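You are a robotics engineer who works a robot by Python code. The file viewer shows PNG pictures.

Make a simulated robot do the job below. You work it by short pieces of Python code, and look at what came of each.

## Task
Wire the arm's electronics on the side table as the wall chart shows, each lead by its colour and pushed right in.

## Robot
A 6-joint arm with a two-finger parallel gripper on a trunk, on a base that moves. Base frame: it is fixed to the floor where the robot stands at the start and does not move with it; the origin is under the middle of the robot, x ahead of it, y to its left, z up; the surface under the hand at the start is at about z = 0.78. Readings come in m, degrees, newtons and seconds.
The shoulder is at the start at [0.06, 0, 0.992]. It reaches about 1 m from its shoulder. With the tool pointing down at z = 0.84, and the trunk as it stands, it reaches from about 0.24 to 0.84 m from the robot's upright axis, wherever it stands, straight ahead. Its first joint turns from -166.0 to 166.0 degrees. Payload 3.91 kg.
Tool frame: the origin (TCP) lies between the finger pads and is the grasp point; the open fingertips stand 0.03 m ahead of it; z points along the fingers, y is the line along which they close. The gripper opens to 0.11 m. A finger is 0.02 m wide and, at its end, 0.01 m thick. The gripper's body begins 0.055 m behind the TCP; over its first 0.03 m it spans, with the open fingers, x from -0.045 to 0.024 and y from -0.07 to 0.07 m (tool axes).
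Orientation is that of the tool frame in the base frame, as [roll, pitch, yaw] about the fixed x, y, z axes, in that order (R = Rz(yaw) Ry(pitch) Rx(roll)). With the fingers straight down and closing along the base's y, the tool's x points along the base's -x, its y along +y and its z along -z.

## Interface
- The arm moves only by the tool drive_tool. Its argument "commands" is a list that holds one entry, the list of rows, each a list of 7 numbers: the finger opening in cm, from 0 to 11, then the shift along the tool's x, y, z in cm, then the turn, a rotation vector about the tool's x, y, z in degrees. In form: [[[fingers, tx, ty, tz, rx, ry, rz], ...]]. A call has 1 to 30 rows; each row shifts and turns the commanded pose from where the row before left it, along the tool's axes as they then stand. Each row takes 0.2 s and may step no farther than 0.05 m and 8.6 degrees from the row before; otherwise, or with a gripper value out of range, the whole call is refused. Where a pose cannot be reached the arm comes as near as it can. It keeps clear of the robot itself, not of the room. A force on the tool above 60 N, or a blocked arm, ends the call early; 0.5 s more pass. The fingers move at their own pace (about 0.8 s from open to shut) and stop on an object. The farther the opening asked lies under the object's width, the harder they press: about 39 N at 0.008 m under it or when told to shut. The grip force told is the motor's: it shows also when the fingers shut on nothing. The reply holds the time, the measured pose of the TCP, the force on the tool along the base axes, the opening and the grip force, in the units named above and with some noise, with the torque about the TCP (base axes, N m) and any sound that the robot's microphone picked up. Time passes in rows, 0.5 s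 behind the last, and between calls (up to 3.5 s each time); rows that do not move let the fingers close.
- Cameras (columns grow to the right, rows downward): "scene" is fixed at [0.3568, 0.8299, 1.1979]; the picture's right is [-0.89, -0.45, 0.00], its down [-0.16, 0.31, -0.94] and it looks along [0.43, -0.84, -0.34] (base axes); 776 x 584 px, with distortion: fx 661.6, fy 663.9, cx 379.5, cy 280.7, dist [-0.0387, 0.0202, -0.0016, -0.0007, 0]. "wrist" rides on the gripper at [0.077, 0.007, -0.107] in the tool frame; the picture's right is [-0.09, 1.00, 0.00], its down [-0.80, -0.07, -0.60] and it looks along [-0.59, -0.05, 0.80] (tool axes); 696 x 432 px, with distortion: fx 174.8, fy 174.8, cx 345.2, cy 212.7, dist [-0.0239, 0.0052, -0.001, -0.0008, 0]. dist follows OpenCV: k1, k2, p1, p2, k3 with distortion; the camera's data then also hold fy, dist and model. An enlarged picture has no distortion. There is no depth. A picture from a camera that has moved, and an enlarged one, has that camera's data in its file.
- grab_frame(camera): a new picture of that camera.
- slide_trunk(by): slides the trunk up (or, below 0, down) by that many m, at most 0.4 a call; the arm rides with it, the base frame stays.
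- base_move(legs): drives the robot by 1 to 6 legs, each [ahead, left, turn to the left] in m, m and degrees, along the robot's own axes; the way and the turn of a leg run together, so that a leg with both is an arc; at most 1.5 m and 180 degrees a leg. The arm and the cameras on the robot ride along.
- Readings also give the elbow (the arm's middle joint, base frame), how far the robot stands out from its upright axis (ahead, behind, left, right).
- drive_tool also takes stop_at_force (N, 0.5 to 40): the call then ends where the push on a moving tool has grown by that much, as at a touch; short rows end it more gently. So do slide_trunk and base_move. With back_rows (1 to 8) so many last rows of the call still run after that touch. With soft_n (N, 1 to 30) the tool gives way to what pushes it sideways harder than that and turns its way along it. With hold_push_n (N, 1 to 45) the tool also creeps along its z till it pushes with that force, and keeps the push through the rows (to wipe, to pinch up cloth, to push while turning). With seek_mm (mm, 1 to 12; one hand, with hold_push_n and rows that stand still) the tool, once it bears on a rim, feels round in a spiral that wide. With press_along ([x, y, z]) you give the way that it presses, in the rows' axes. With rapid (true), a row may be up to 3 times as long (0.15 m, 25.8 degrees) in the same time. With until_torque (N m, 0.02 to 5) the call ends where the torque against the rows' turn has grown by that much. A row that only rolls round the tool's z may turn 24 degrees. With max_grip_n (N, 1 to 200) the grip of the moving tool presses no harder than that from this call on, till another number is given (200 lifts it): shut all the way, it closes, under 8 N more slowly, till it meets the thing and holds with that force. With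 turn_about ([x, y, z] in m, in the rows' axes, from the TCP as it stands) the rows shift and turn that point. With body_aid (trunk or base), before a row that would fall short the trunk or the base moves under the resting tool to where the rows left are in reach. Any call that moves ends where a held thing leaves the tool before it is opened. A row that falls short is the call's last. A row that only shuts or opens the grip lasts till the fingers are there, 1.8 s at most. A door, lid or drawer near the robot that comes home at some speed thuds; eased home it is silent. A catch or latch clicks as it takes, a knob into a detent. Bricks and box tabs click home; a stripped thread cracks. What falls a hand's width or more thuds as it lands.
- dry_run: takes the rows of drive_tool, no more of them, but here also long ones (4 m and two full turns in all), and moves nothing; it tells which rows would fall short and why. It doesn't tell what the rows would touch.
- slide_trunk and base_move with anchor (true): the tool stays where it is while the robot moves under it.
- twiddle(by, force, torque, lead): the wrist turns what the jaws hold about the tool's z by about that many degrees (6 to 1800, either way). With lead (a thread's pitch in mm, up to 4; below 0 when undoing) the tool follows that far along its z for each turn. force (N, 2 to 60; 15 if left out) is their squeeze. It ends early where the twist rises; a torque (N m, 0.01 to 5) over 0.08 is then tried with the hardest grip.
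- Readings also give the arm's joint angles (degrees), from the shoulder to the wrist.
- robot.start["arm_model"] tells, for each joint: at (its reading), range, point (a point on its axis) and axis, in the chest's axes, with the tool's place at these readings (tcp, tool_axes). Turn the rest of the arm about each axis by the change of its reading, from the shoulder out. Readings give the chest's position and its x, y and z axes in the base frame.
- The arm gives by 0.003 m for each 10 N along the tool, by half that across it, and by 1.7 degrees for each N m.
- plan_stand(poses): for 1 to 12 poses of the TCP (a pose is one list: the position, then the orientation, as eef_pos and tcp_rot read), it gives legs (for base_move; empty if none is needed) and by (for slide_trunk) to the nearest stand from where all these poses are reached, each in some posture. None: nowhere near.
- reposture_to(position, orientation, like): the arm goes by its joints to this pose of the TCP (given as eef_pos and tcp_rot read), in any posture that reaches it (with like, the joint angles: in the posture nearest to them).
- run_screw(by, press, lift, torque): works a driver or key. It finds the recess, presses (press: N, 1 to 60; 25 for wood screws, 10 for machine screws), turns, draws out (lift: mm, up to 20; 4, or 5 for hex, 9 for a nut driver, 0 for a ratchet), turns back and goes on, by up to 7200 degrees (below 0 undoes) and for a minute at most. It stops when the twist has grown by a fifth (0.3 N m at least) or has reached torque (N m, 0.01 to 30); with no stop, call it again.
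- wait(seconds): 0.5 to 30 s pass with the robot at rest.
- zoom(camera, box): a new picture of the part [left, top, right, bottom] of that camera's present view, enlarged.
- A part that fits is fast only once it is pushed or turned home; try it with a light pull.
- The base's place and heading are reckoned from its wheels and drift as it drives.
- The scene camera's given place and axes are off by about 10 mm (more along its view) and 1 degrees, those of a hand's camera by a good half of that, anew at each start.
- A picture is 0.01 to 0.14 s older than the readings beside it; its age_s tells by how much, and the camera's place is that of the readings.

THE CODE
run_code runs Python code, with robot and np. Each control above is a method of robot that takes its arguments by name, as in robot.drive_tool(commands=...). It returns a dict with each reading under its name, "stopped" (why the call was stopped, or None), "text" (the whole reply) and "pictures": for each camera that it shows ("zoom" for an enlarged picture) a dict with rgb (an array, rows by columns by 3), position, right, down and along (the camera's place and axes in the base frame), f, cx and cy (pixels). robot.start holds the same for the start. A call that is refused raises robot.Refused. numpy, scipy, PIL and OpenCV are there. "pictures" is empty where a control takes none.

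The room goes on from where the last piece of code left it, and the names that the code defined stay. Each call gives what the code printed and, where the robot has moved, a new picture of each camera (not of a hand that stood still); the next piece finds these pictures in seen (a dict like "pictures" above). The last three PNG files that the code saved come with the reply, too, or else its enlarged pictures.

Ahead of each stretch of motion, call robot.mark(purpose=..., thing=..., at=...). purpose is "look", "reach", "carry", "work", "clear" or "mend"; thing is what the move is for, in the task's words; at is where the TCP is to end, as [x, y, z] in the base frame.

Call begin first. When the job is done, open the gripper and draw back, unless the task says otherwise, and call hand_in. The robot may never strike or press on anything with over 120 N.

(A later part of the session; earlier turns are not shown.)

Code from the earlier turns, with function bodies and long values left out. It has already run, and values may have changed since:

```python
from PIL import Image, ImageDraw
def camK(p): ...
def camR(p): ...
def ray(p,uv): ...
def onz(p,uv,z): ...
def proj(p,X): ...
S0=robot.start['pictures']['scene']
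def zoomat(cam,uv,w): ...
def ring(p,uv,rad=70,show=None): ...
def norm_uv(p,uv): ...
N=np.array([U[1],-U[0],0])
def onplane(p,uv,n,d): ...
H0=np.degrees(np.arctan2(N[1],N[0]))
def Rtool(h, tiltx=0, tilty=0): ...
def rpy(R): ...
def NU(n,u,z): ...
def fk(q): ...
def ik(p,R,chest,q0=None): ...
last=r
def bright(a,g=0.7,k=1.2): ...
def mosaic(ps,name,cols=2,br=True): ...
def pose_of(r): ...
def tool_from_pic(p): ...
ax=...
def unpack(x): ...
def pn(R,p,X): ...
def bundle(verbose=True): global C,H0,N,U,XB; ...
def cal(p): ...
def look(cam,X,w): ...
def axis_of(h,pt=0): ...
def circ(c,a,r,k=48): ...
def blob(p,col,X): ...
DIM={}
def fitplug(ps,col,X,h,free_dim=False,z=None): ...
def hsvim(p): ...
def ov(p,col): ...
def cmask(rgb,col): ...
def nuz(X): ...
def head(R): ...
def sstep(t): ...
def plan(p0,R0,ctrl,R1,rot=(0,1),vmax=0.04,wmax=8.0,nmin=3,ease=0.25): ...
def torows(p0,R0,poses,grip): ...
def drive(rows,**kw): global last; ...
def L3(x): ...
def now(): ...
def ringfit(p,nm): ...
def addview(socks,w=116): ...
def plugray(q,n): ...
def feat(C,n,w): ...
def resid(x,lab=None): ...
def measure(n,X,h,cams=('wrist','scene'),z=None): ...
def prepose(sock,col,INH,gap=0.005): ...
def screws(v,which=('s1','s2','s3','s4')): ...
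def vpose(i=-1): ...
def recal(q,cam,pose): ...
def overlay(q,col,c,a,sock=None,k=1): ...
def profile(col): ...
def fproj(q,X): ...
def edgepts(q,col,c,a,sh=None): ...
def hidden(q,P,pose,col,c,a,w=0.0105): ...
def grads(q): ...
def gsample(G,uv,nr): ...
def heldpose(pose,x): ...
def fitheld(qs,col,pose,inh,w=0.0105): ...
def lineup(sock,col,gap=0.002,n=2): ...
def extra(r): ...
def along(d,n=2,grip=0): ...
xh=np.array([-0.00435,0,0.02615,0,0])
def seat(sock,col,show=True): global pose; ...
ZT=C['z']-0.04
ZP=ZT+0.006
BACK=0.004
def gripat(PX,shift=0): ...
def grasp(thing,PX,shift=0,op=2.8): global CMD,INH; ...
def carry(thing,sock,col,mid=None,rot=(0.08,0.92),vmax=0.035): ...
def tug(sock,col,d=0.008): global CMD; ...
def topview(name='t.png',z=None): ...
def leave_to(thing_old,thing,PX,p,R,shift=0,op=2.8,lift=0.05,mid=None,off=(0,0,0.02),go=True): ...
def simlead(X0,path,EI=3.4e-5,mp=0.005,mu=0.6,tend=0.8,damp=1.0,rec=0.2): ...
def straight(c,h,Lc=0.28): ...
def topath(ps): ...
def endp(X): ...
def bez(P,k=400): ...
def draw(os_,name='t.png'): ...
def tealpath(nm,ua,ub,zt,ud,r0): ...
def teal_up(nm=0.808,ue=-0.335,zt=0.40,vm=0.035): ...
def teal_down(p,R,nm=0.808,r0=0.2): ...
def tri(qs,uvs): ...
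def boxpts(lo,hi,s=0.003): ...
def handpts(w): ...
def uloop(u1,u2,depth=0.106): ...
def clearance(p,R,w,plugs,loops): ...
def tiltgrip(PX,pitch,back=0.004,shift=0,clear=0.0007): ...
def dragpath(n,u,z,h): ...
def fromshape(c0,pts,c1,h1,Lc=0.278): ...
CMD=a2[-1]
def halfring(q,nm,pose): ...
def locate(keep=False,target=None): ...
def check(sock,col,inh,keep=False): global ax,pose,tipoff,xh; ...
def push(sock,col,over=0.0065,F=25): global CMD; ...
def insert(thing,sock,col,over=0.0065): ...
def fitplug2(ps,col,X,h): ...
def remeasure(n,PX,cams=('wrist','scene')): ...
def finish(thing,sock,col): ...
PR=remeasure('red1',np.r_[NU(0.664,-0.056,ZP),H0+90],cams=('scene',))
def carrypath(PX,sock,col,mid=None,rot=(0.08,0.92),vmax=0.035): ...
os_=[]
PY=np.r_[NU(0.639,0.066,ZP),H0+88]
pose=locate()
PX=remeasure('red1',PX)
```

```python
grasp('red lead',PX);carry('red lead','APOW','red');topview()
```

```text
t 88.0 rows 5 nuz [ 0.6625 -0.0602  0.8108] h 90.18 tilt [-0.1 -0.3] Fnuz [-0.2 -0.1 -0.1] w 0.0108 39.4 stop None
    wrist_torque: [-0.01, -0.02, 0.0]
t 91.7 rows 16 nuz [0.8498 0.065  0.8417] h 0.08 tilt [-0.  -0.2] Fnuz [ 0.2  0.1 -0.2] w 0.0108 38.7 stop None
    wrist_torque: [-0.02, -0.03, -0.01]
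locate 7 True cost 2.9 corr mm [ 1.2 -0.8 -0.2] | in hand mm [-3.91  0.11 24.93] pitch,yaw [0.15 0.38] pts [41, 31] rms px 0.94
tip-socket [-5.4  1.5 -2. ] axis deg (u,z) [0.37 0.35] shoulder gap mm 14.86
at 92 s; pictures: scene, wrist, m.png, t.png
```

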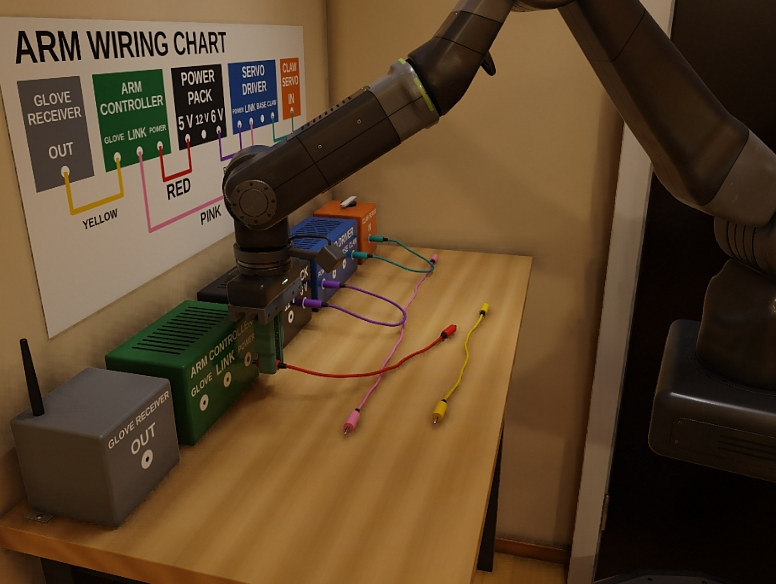

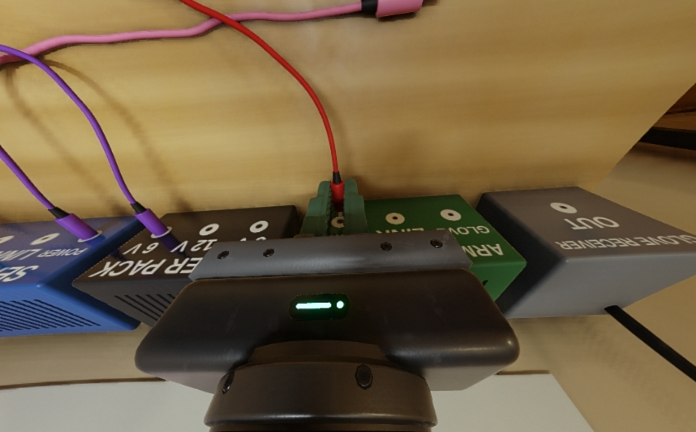

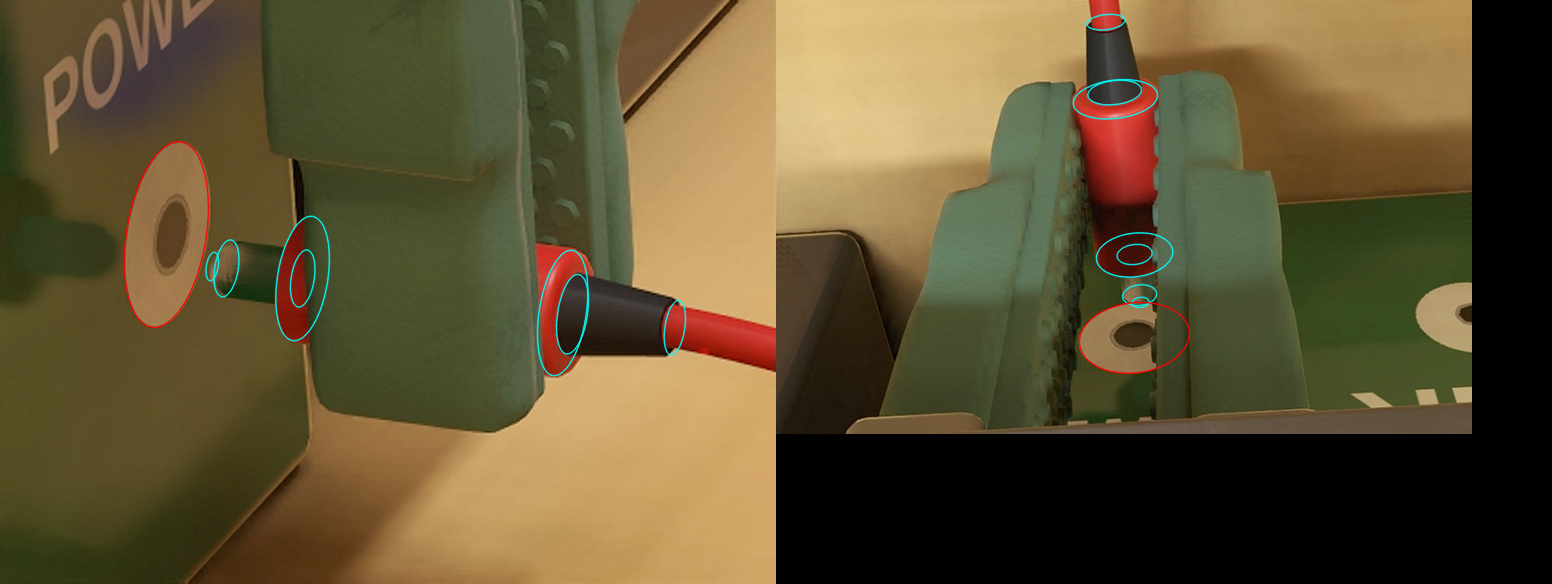

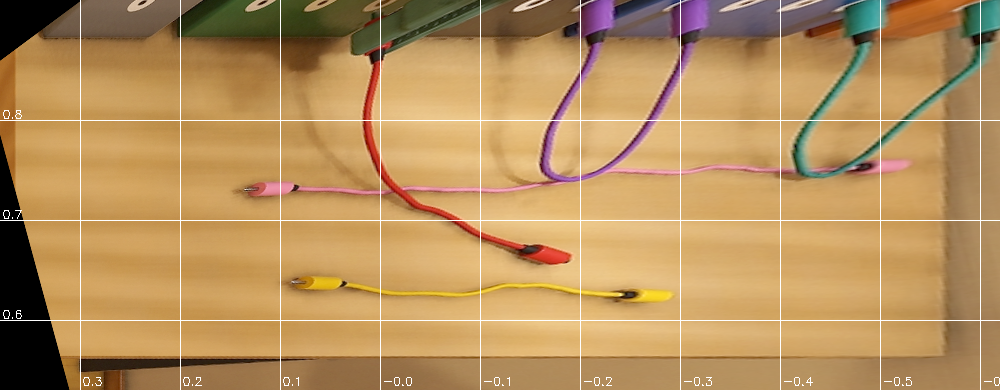

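```python
ok=finish('red lead','APOW','red');print(ok);topview()
PX=remeasure('red2',np.r_[NU(0.67,-0.15,ZP),H0-110],cams=('scene',))
```

```text
t 92.4 rows 2 nuz [0.8543 0.0643 0.8453] h 0.08 tilt [0.2 0.3] Fnuz [ 0.  -0.4 -1.4] w 0.0108 39.4 stop None
locate 7 True cost 1.3 corr mm [ 0.  -0.7  0.3] | in hand mm [-3.67  0.08 24.73] pitch,yaw [-0.05  0.21] pts [39, 32] rms px 0.96
tip-socket [-2.5 -0.4  1.2] axis deg (u,z) [ 0.24 -0.26] shoulder gap mm 12.03
NOT ALIGNED
False
red2 [ 0.6644 -0.1569  0.7853] h -107.3 pitch 0.0 err 0.28
at 92 s; pictures: scene, wrist, m.png, t.png, p.png
```

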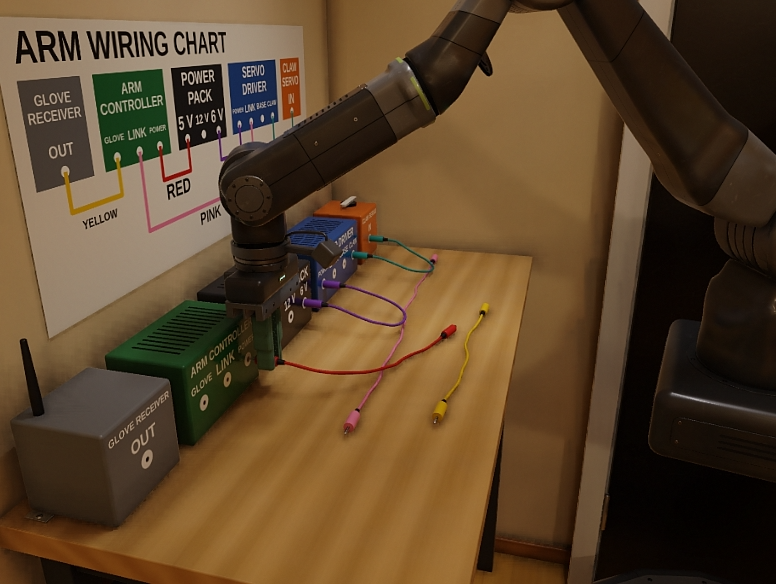

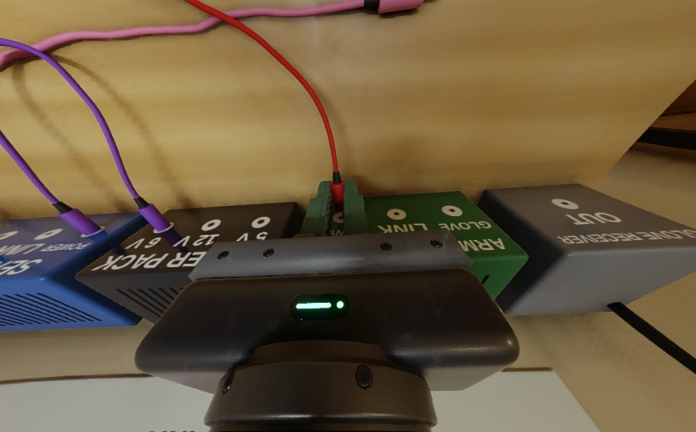

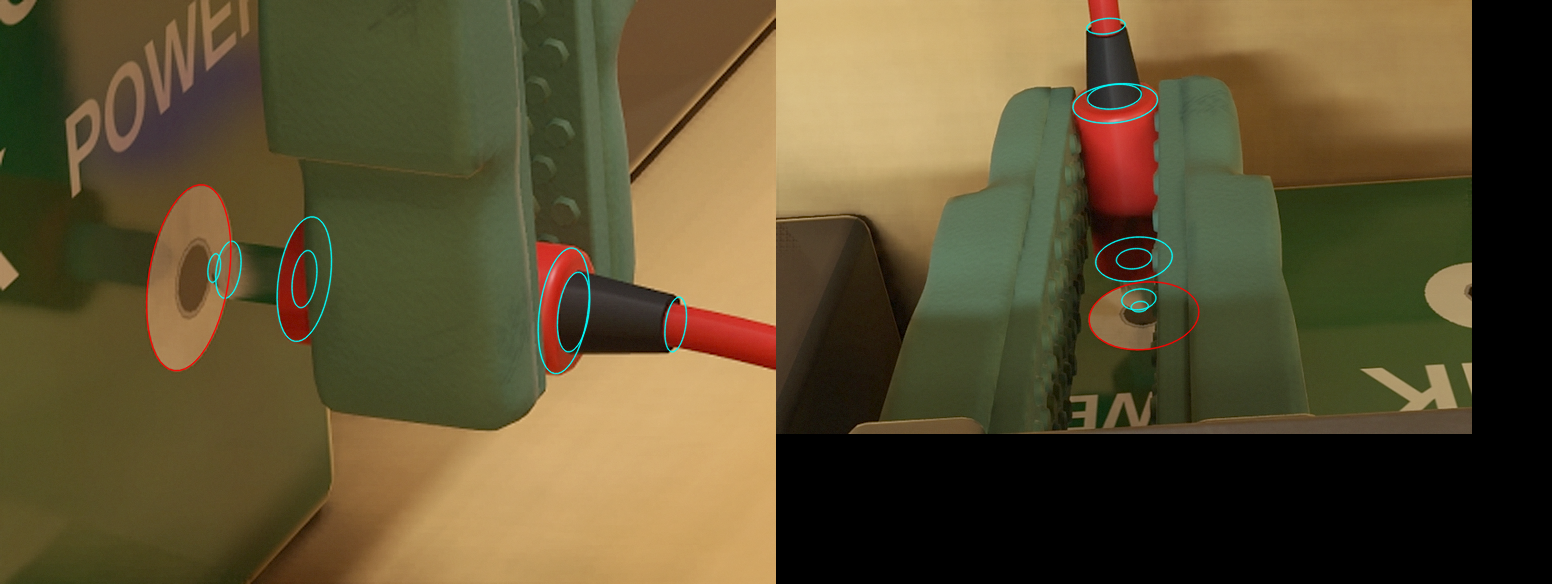

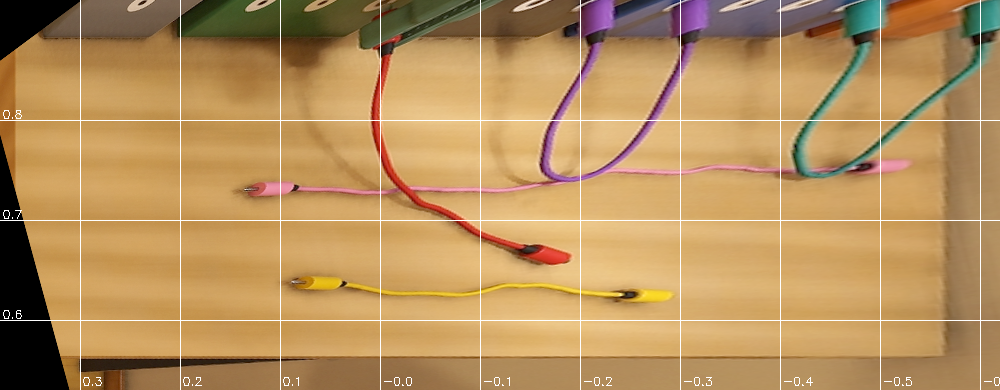

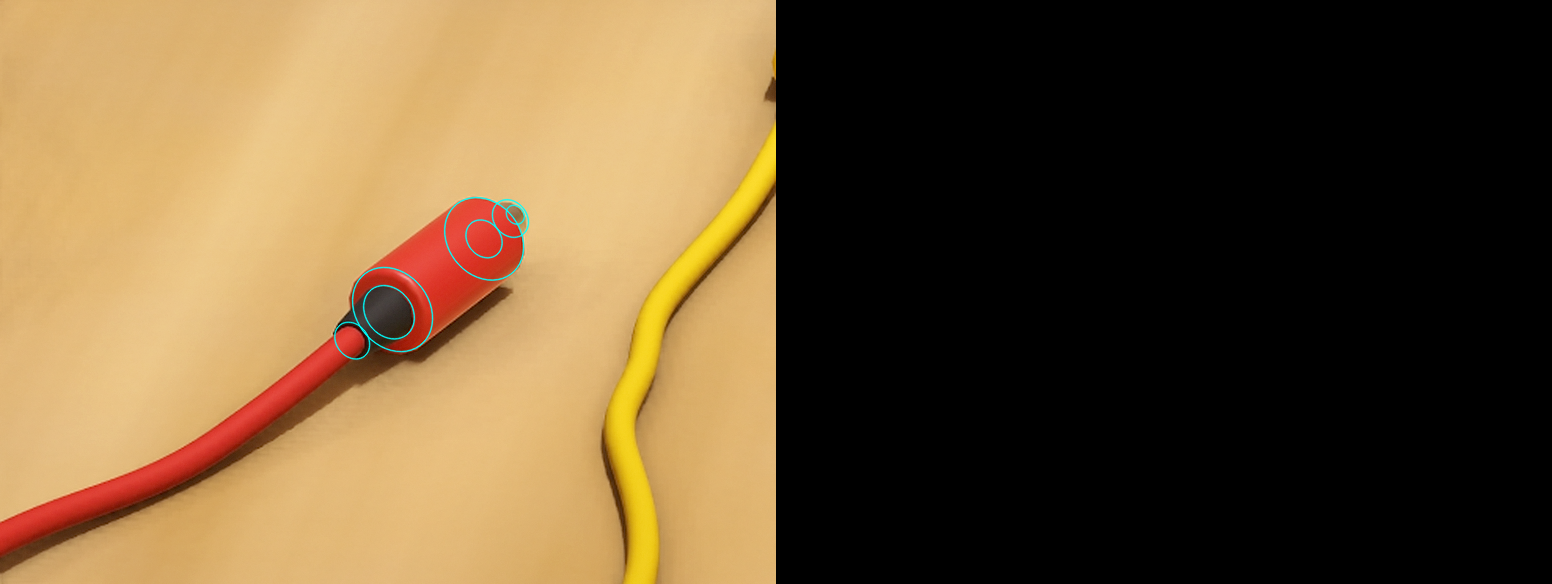

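```python
r=push('APOW','red');g=seat('APOW','red')
if g<0.0008 and 'snap' in r['text'] and r['stopped'] is None: tug('APOW','red',0.0088)
PX=remeasure('red2',PX,cams=('scene',))
```

```text
t 94.2 rows 7 nuz [0.8669 0.0644 0.8446] h -0.02 tilt [0.3 1.2] Fnuz [-17.6  -0.1   1.9] w 0.0108 38.9 stop None
    wrist_torque: [-0.02, 0.3, -0.03] ; heard: snap
locate 6 False cost 3.9 corr mm [-0.6  0.9 -0.1] | shoulder-socket mm [ 0.  -0.1  0. ]
t 95.0 rows 2 nuz [0.8665 0.0643 0.8442] h 0.08 tilt [0.1 0.2] Fnuz [ 3.9  1.  -0.4] w 0.0108 38.7 stop None
    wrist_torque: [0.03, -0.07, 0.06]
locate 6 False cost 1.5 corr mm [ 0.1 -0.9 -0.1] | shoulder-socket mm [ 0.  -0.1 -0.1]
red2 [ 0.6666 -0.1496  0.7853] h -111.4 pitch 0.0 err 0.27
at 95 s; pictures: scene, wrist, m.png, p.png
```

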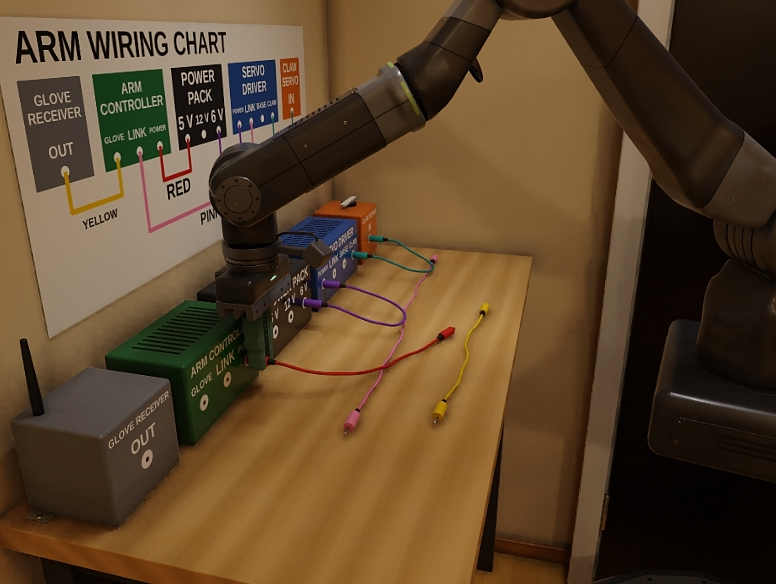

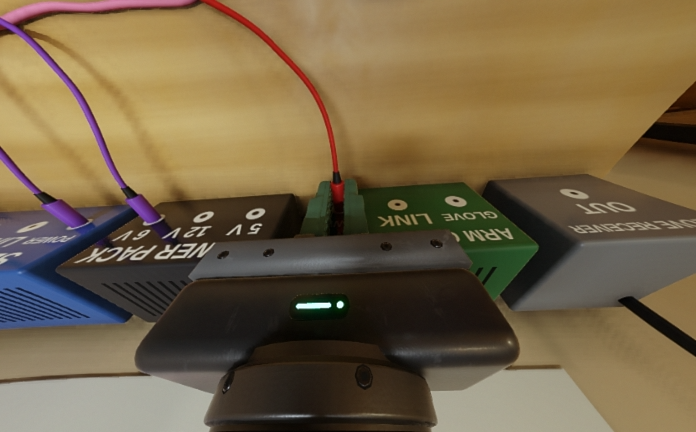

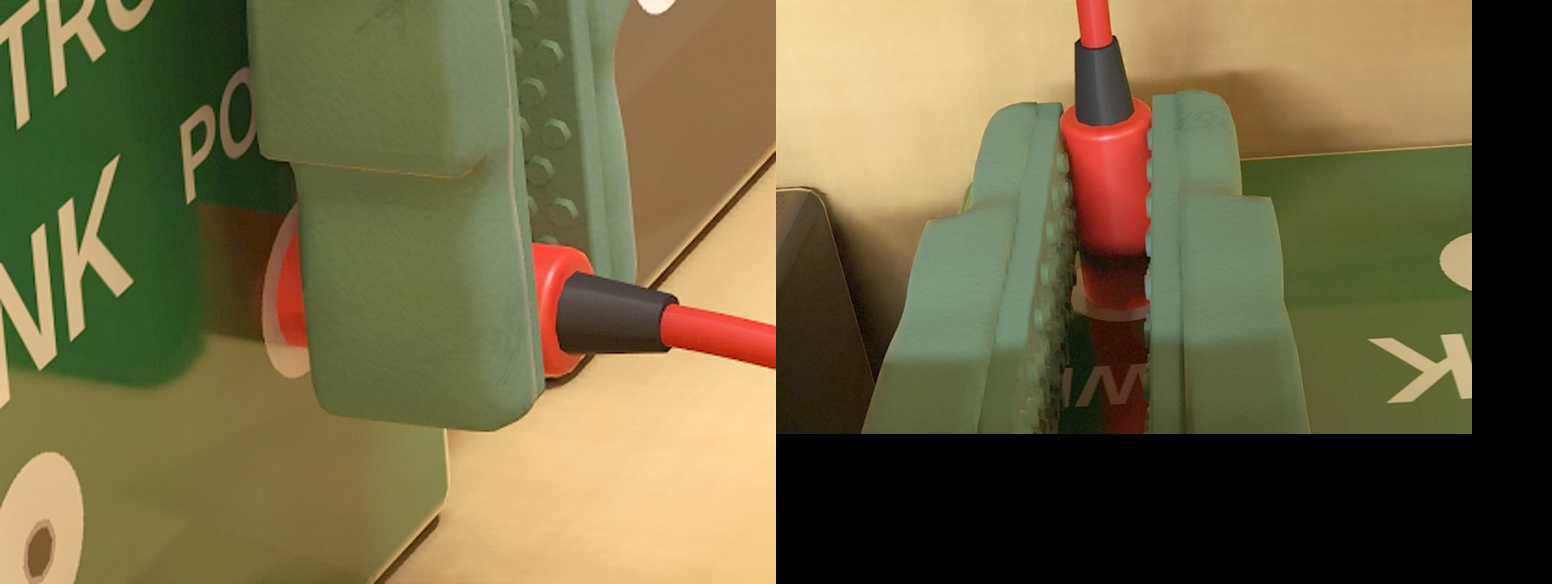

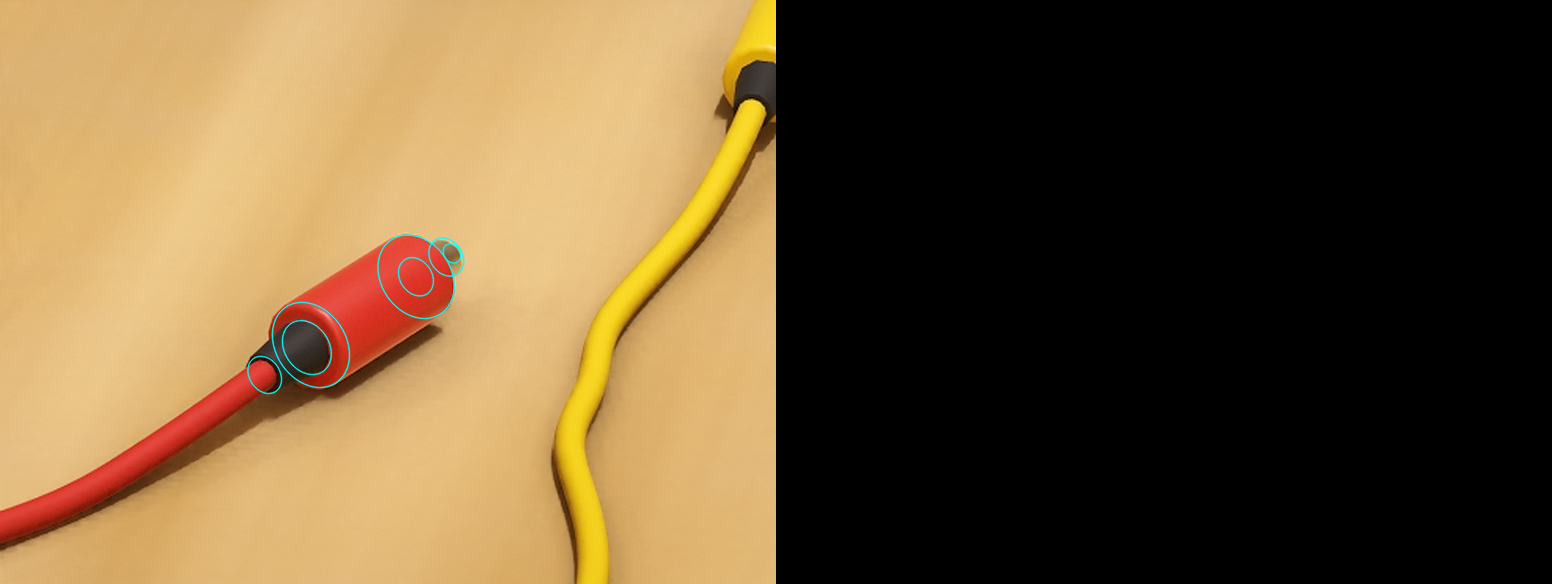

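```python
def insert(thing,sock,col,over=0.0065):
    rows,p1=lineup(sock,col,gap=0.0025)
    robot.mark(purpose='work',thing=thing,at=L3(p1+N*(0.0025+DIM[col][2])))
    latn=lambda:np.linalg.norm(tipoff-N*(tipoff@N))
    if latn()>0.001 or np.degrees(np.arccos(ax@N))>1.2:
        r=drive(rows);check(sock,col,xh)
        if latn()>0.0016: print('NOT ALIGNED');return
    r=push(sock,col,over);return seat(sock,col)
r=leave_to('red lead','red lead',PX,*CMD,op=2.8)
pose=locate();print(nuz(pose[0]));PX=remeasure('red2',PX)
```

```text
t 96.0 rows 1 nuz [0.8644 0.0653 0.8447] h 0.08 tilt [0.2 0.2] Fnuz [-0.6 -0.1  0.1] w 0.028 0.0 stop None
t 100.3 rows 19 nuz [ 0.6661 -0.1448  0.8314] h -111.32 tilt [0.3 0.4] Fnuz [0.6 0.8 0.1] w 0.028 0.0 stop None
    wrist_torque: [-0.01, 0.01, 0.01]
aim [ 0.668  -0.1458  0.8305]
locate 2 False cost 0.6 corr mm [ 0.1 -0.2  0. ] | [ 0.6664 -0.1444  0.8317]
red2 [ 0.6659 -0.148   0.7862] h -111.6 pitch 0.6 err 0.2
at 100 s; pictures: scene, wrist, p.png
```

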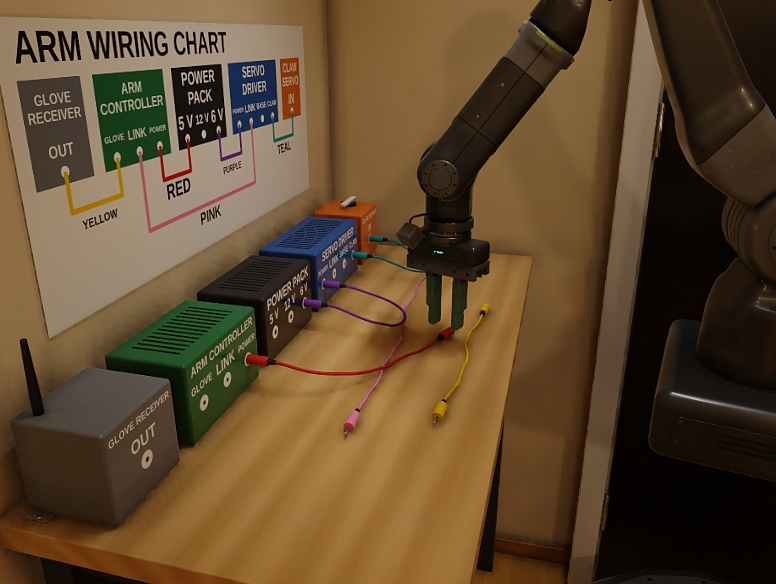

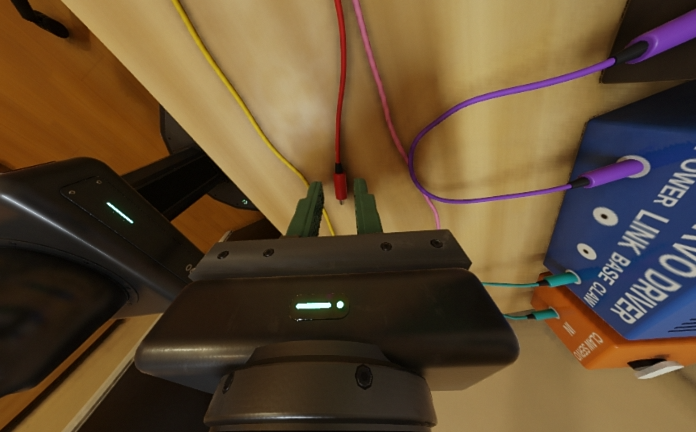

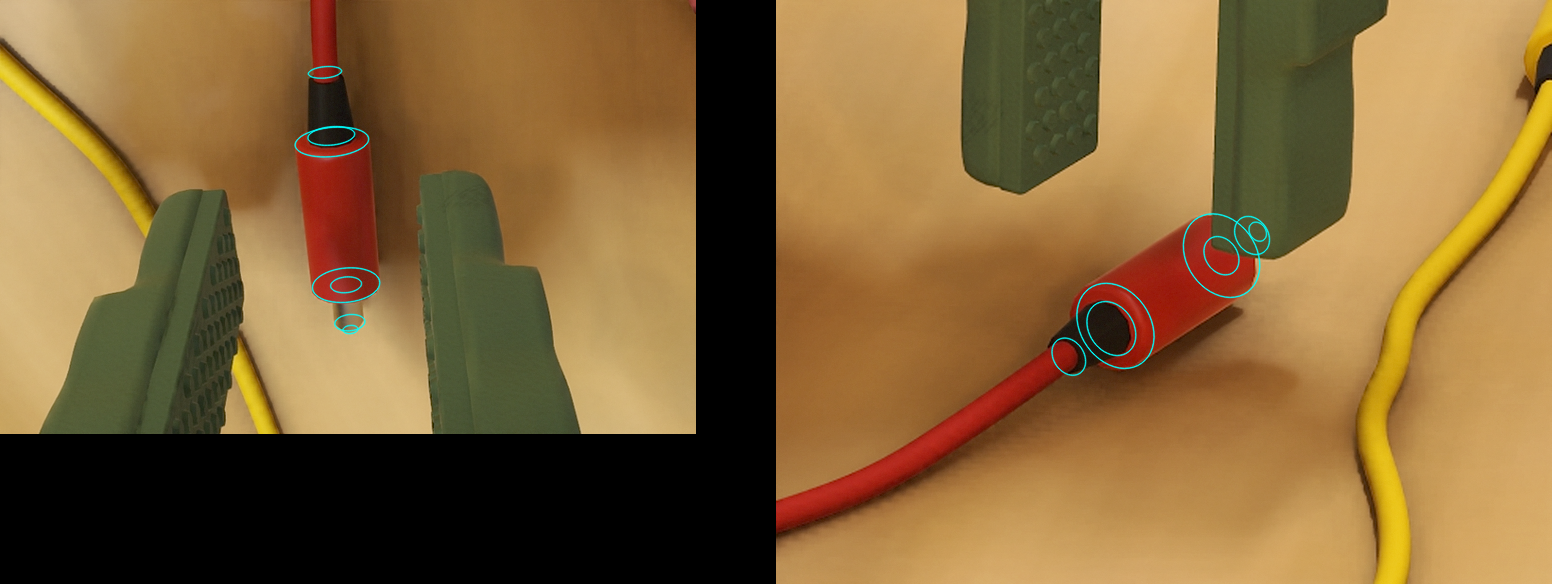

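```python
grasp('red lead',PX);carry('red lead','V5','red');topview()
```

```text
t 102.1 rows 5 nuz [ 0.6675 -0.1446  0.8112] h -111.92 tilt [ 0.1 -0.2] Fnuz [-0.4 -0.   0. ] w 0.0109 39.5 stop None
    wrist_torque: [0.0, 0.01, -0.03]
t 106.4 rows 19 nuz [ 0.8518 -0.0215  0.8448] h -0.52 tilt [0.4 0. ] Fnuz [-1.   0.1  0. ] w 0.0109 38.9 stop None
    wrist_torque: [0.02, 0.01, -0.02]
locate 7 True cost 0.9 corr mm [-0.5  0.5  0.2] | in hand mm [-4.25  0.08 25.89] pitch,yaw [-0.37 -0.17] pts [38, 19] rms px 1.13
tip-socket [-3.5 -0.7 -1.2] axis deg (u,z) [-0.71 -0.39] shoulder gap mm 13.02
at 106 s; pictures: scene, wrist, m.png, t.png
```

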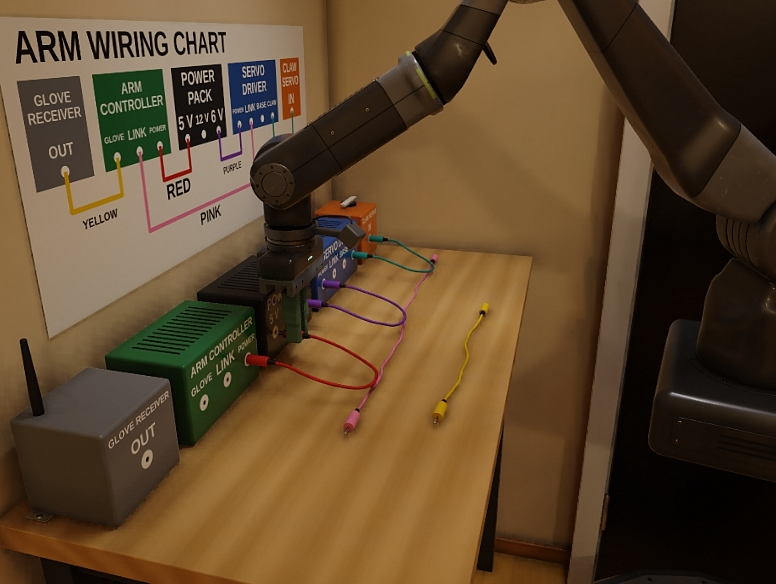

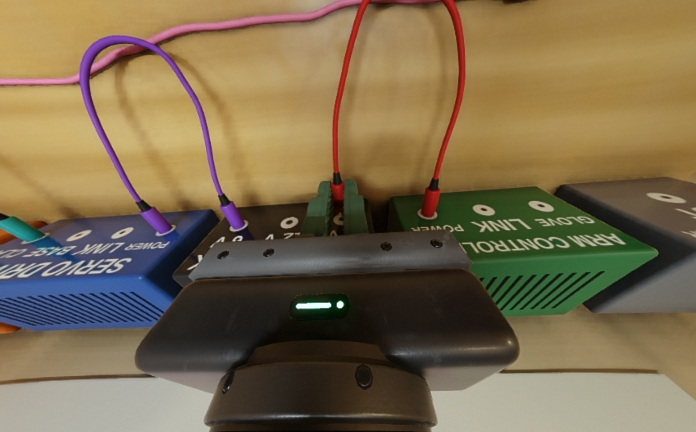

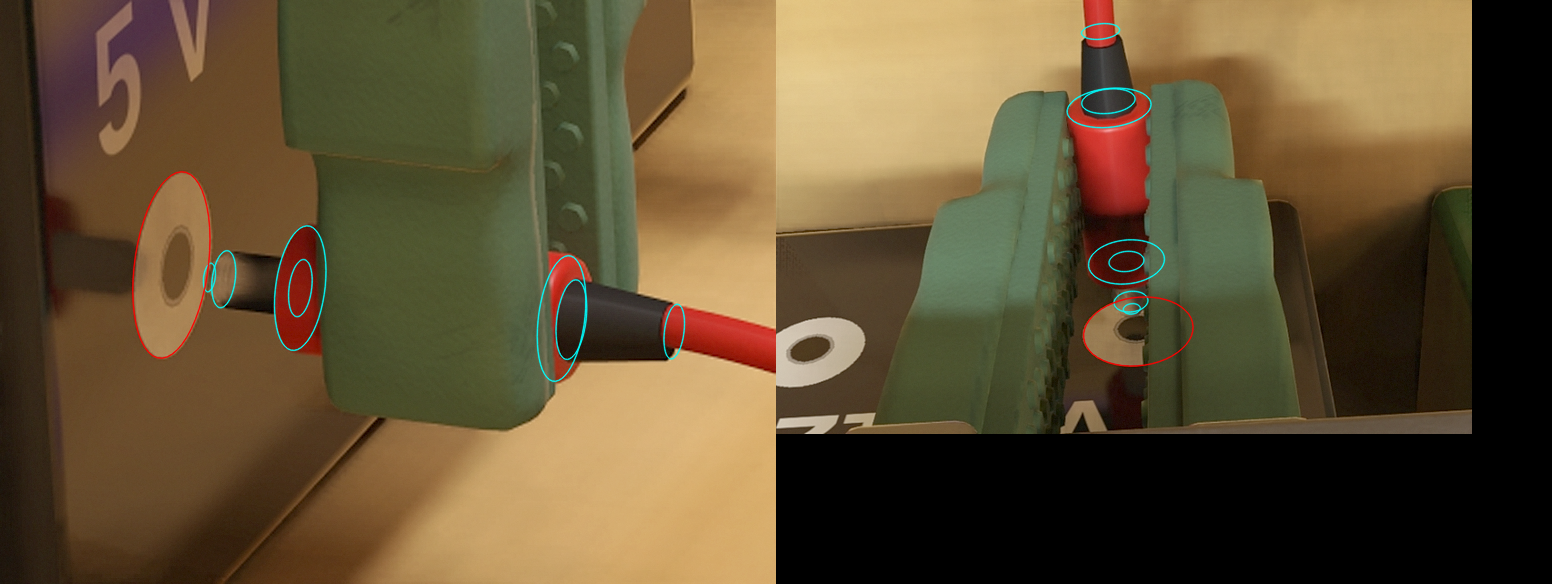

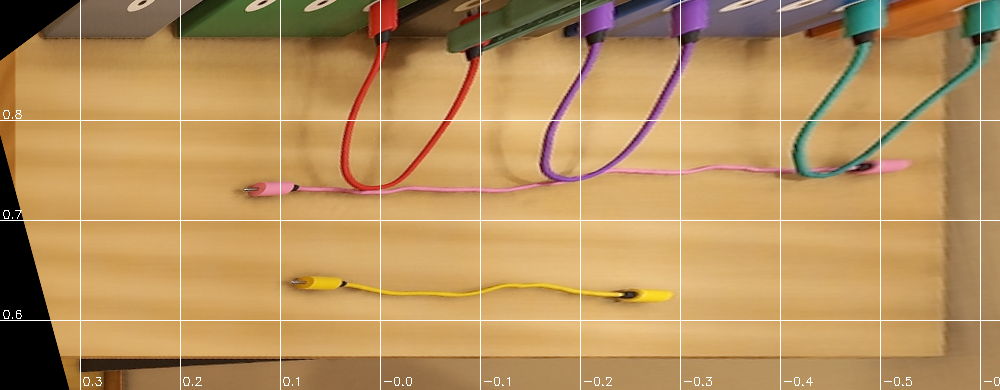

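```python
check('V5','red',xh);Image.open('m.png').save('m0.png')
ok=finish('red lead','V5','red');print(ok)
PX=remeasure('yel1',PY,cams=('scene',))
```

```text
locate 7 True cost 0.9 corr mm [-0.5  0.5  0.2] | in hand mm [-4.19  0.2  25.83] pitch,yaw [-0.14  0.16] pts [41, 21] rms px 1.1
tip-socket [-3.6 -0.5 -1.1] axis deg (u,z) [-0.38 -0.16] shoulder gap mm 13.08
t 107.2 rows 2 nuz [ 0.8535 -0.0218  0.8452] h -0.12 tilt [ 0.3 -0.4] Fnuz [-0.1 -0.8  0.2] w 0.0109 39.1 stop None
locate 7 True cost 2.3 corr mm [ 0.2  0.1 -0.8] | in hand mm [-4.88  0.04 25.5 ] pitch,yaw [-0.45 -0.33] pts [37, 29] rms px 1.18
tip-socket [-1.8 -0.8  0.3] axis deg (u,z) [-0.37  0.02] shoulder gap mm 11.31
t 108.9 rows 7 nuz [ 0.8639 -0.0199  0.8448] h 0.08 tilt [0.3 0.6] Fnuz [-17.2   0.3   4.3] w 0.0106 39.3 stop None
    wrist_torque: [-0.03, 0.26, 0.03] ; heard: snap
locate 6 False cost 3.1 corr mm [-0.6 -1.2 -0.4] | shoulder-socket mm [ 0.2 -0.1 -0.2]
t 109.6 rows 2 nuz [ 0.8635 -0.0199  0.8443] h 0.08 tilt [ 0.2 -0.4] Fnuz [2.5 0.5 1.5] w 0.0106 38.6 stop None
    wrist_torque: [0.08, -0.11, 0.03]
locate 6 False cost 1.2 corr mm [-0.4 -0.1 -0.4] | shoulder-socket mm [ 0.2 -0.1 -0.3]
True
yel1 [0.6362 0.0674 0.7853] h 87.5 pitch 0.0 err 0.12
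at 110 s; pictures: scene, wrist, m0.png, m.png, p.png
```

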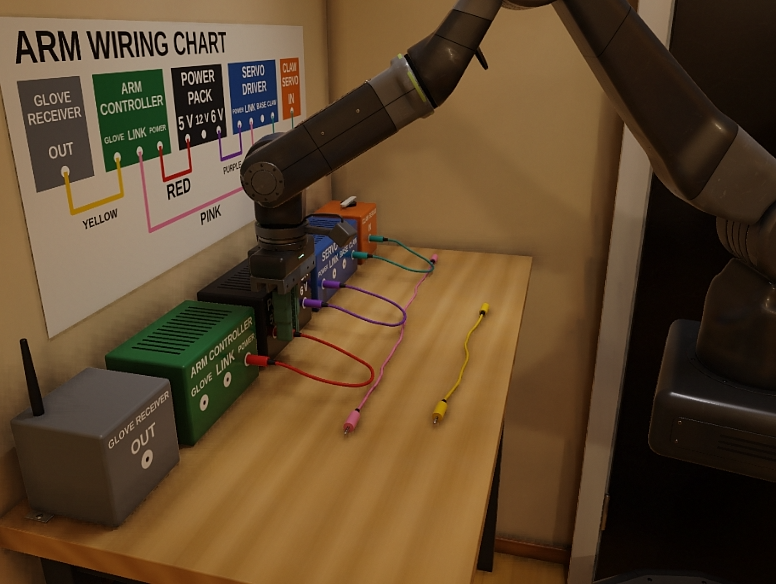

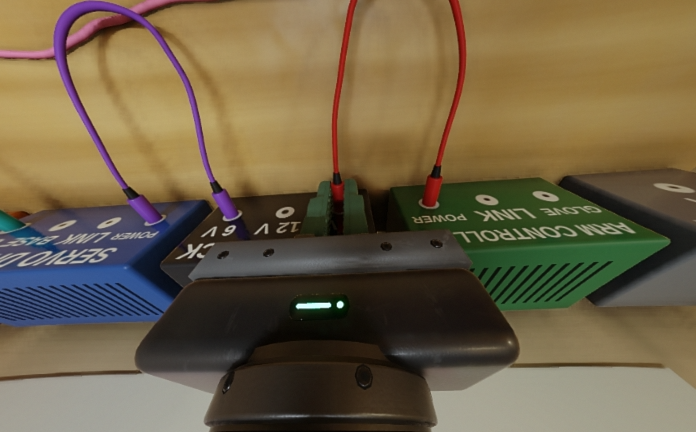

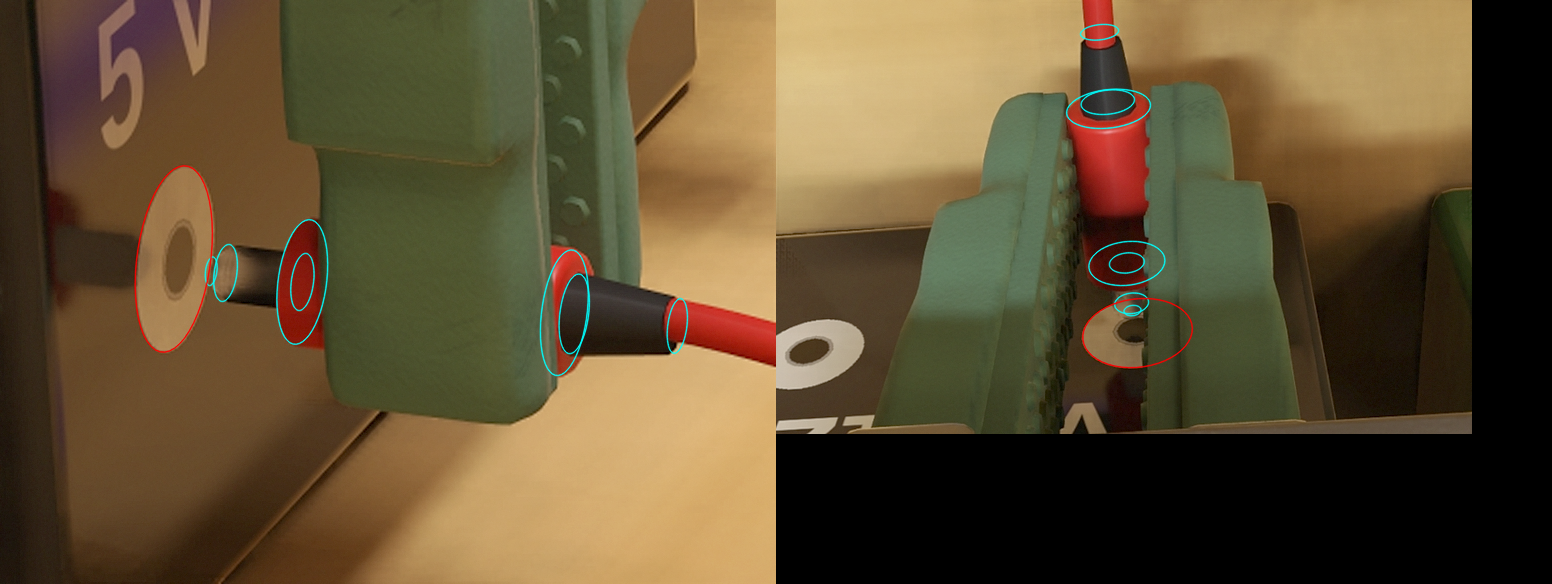

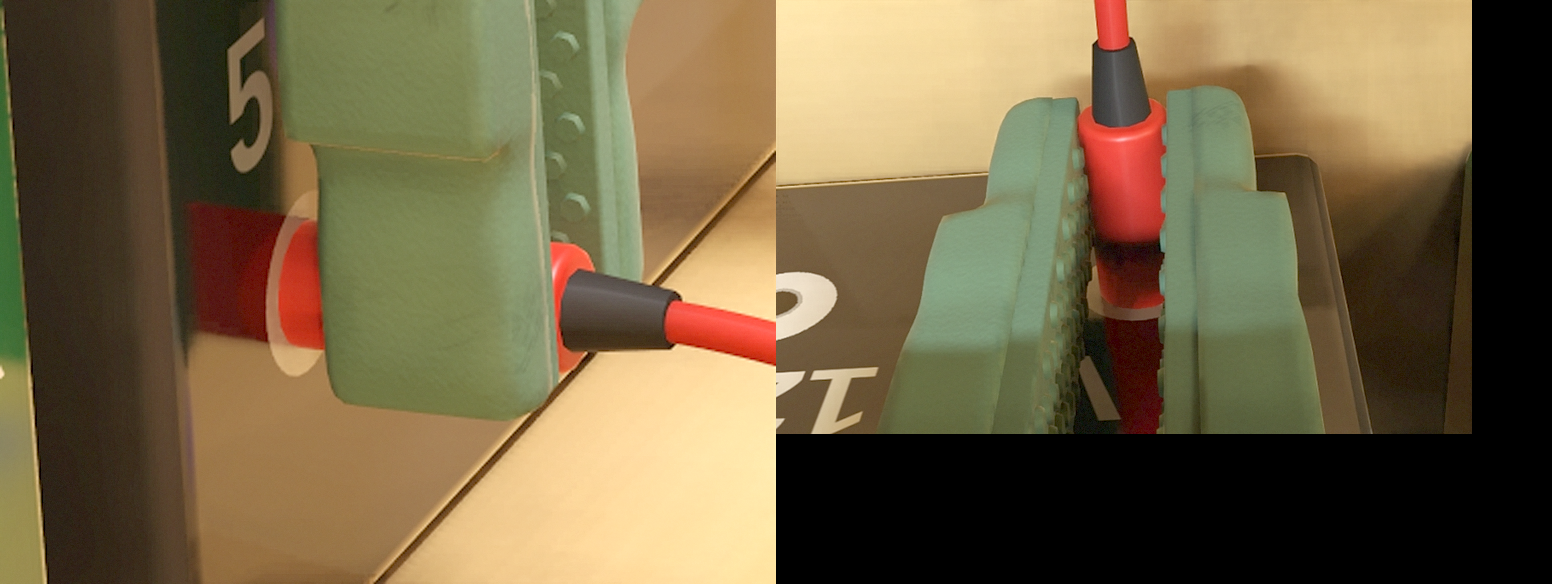

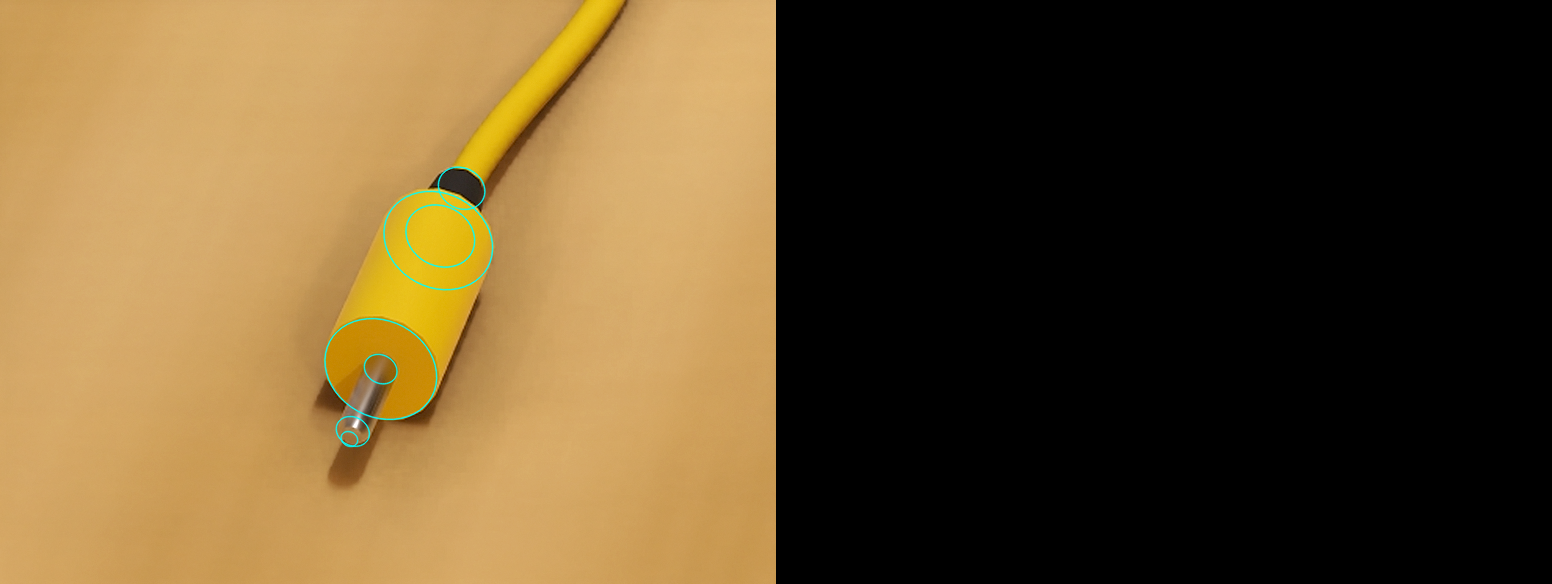

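```python
r=leave_to('red lead','yellow lead',PX,*CMD,op=2.8)
pose=locate();print(nuz(pose[0]));PX=remeasure('yel1',PX)
```

```text
t 110.3 rows 1 nuz [ 0.863  -0.0209  0.843 ] h 0.08 tilt [0.3 0. ] Fnuz [-0.7 -0.4 -0.1] w 0.0277 0.0 stop None
t 114.0 rows 16 nuz [0.6357 0.0637 0.8313] h 87.68 tilt [-0.4 -0. ] Fnuz [-0.6  0.2 -0.5] w 0.0277 0.0 stop None
    wrist_torque: [0.0, 0.02, -0.02]
aim [0.6361 0.0634 0.8305]
locate 2 False cost 0.2 corr mm [0.1 0.1 0.1] | [0.6359 0.0636 0.8321]
yel1 [0.6358 0.0679 0.7858] h 88.0 pitch 0.1 err 0.23
at 114 s; pictures: scene, wrist, p.png
```

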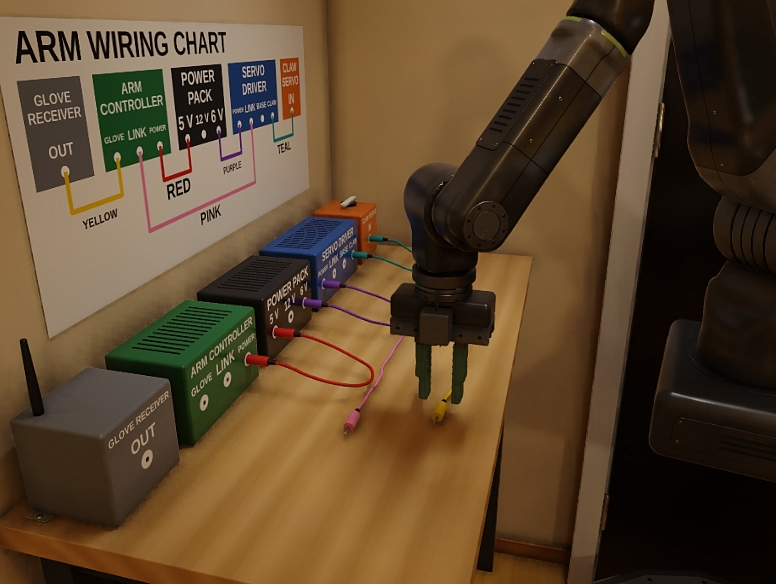

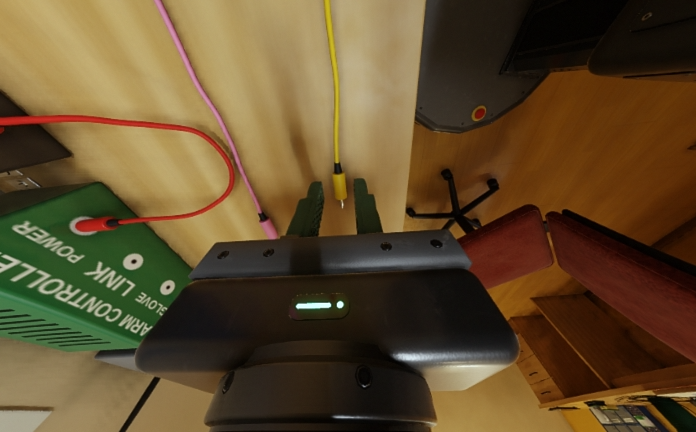

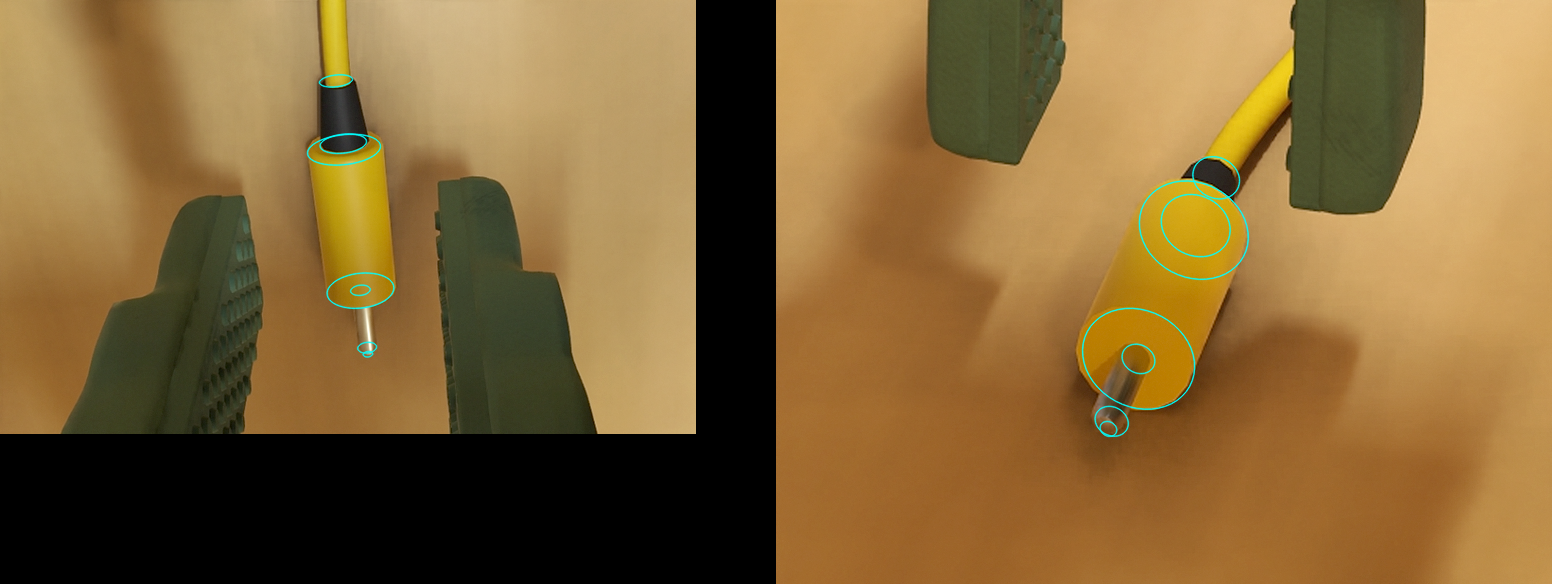

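```python
A_=nuz(onz(cal(S0),(38,414),ZT+0.1));print('aerial',A_);assert A_[0]>0.95
grasp('yellow lead',PX);carry('yellow lead','OUT','yel');topview()
```

```text
aerial [0.9621 0.3215 0.8793]
t 115.7 rows 5 nuz [0.6356 0.0643 0.8111] h 88.08 tilt [0.1 0. ] Fnuz [0.2 1.  0.2] w 0.011 39.5 stop None
    wrist_torque: [-0.01, 0.01, 0.0]
t 119.7 rows 17 nuz [0.8467 0.2814 0.8436] h -0.32 tilt [-0.2 -0. ] Fnuz [0.3 0.5 0.3] w 0.0107 39.1 stop None
    wrist_torque: [0.0, 0.01, 0.01]
locate 4 True cost 4.3 corr mm [ 0.7 -1.6 -0.4] | in hand mm [-3.97  0.14 24.31] pitch,yaw [-0.03  0.24] pts [33, 32] rms px 0.92
tip-socket [-3.9 -1.4  0. ] axis deg (u,z) [-0.14  0.02] shoulder gap mm 17.92
at 120 s; pictures: scene, wrist, m.png, t.png
```

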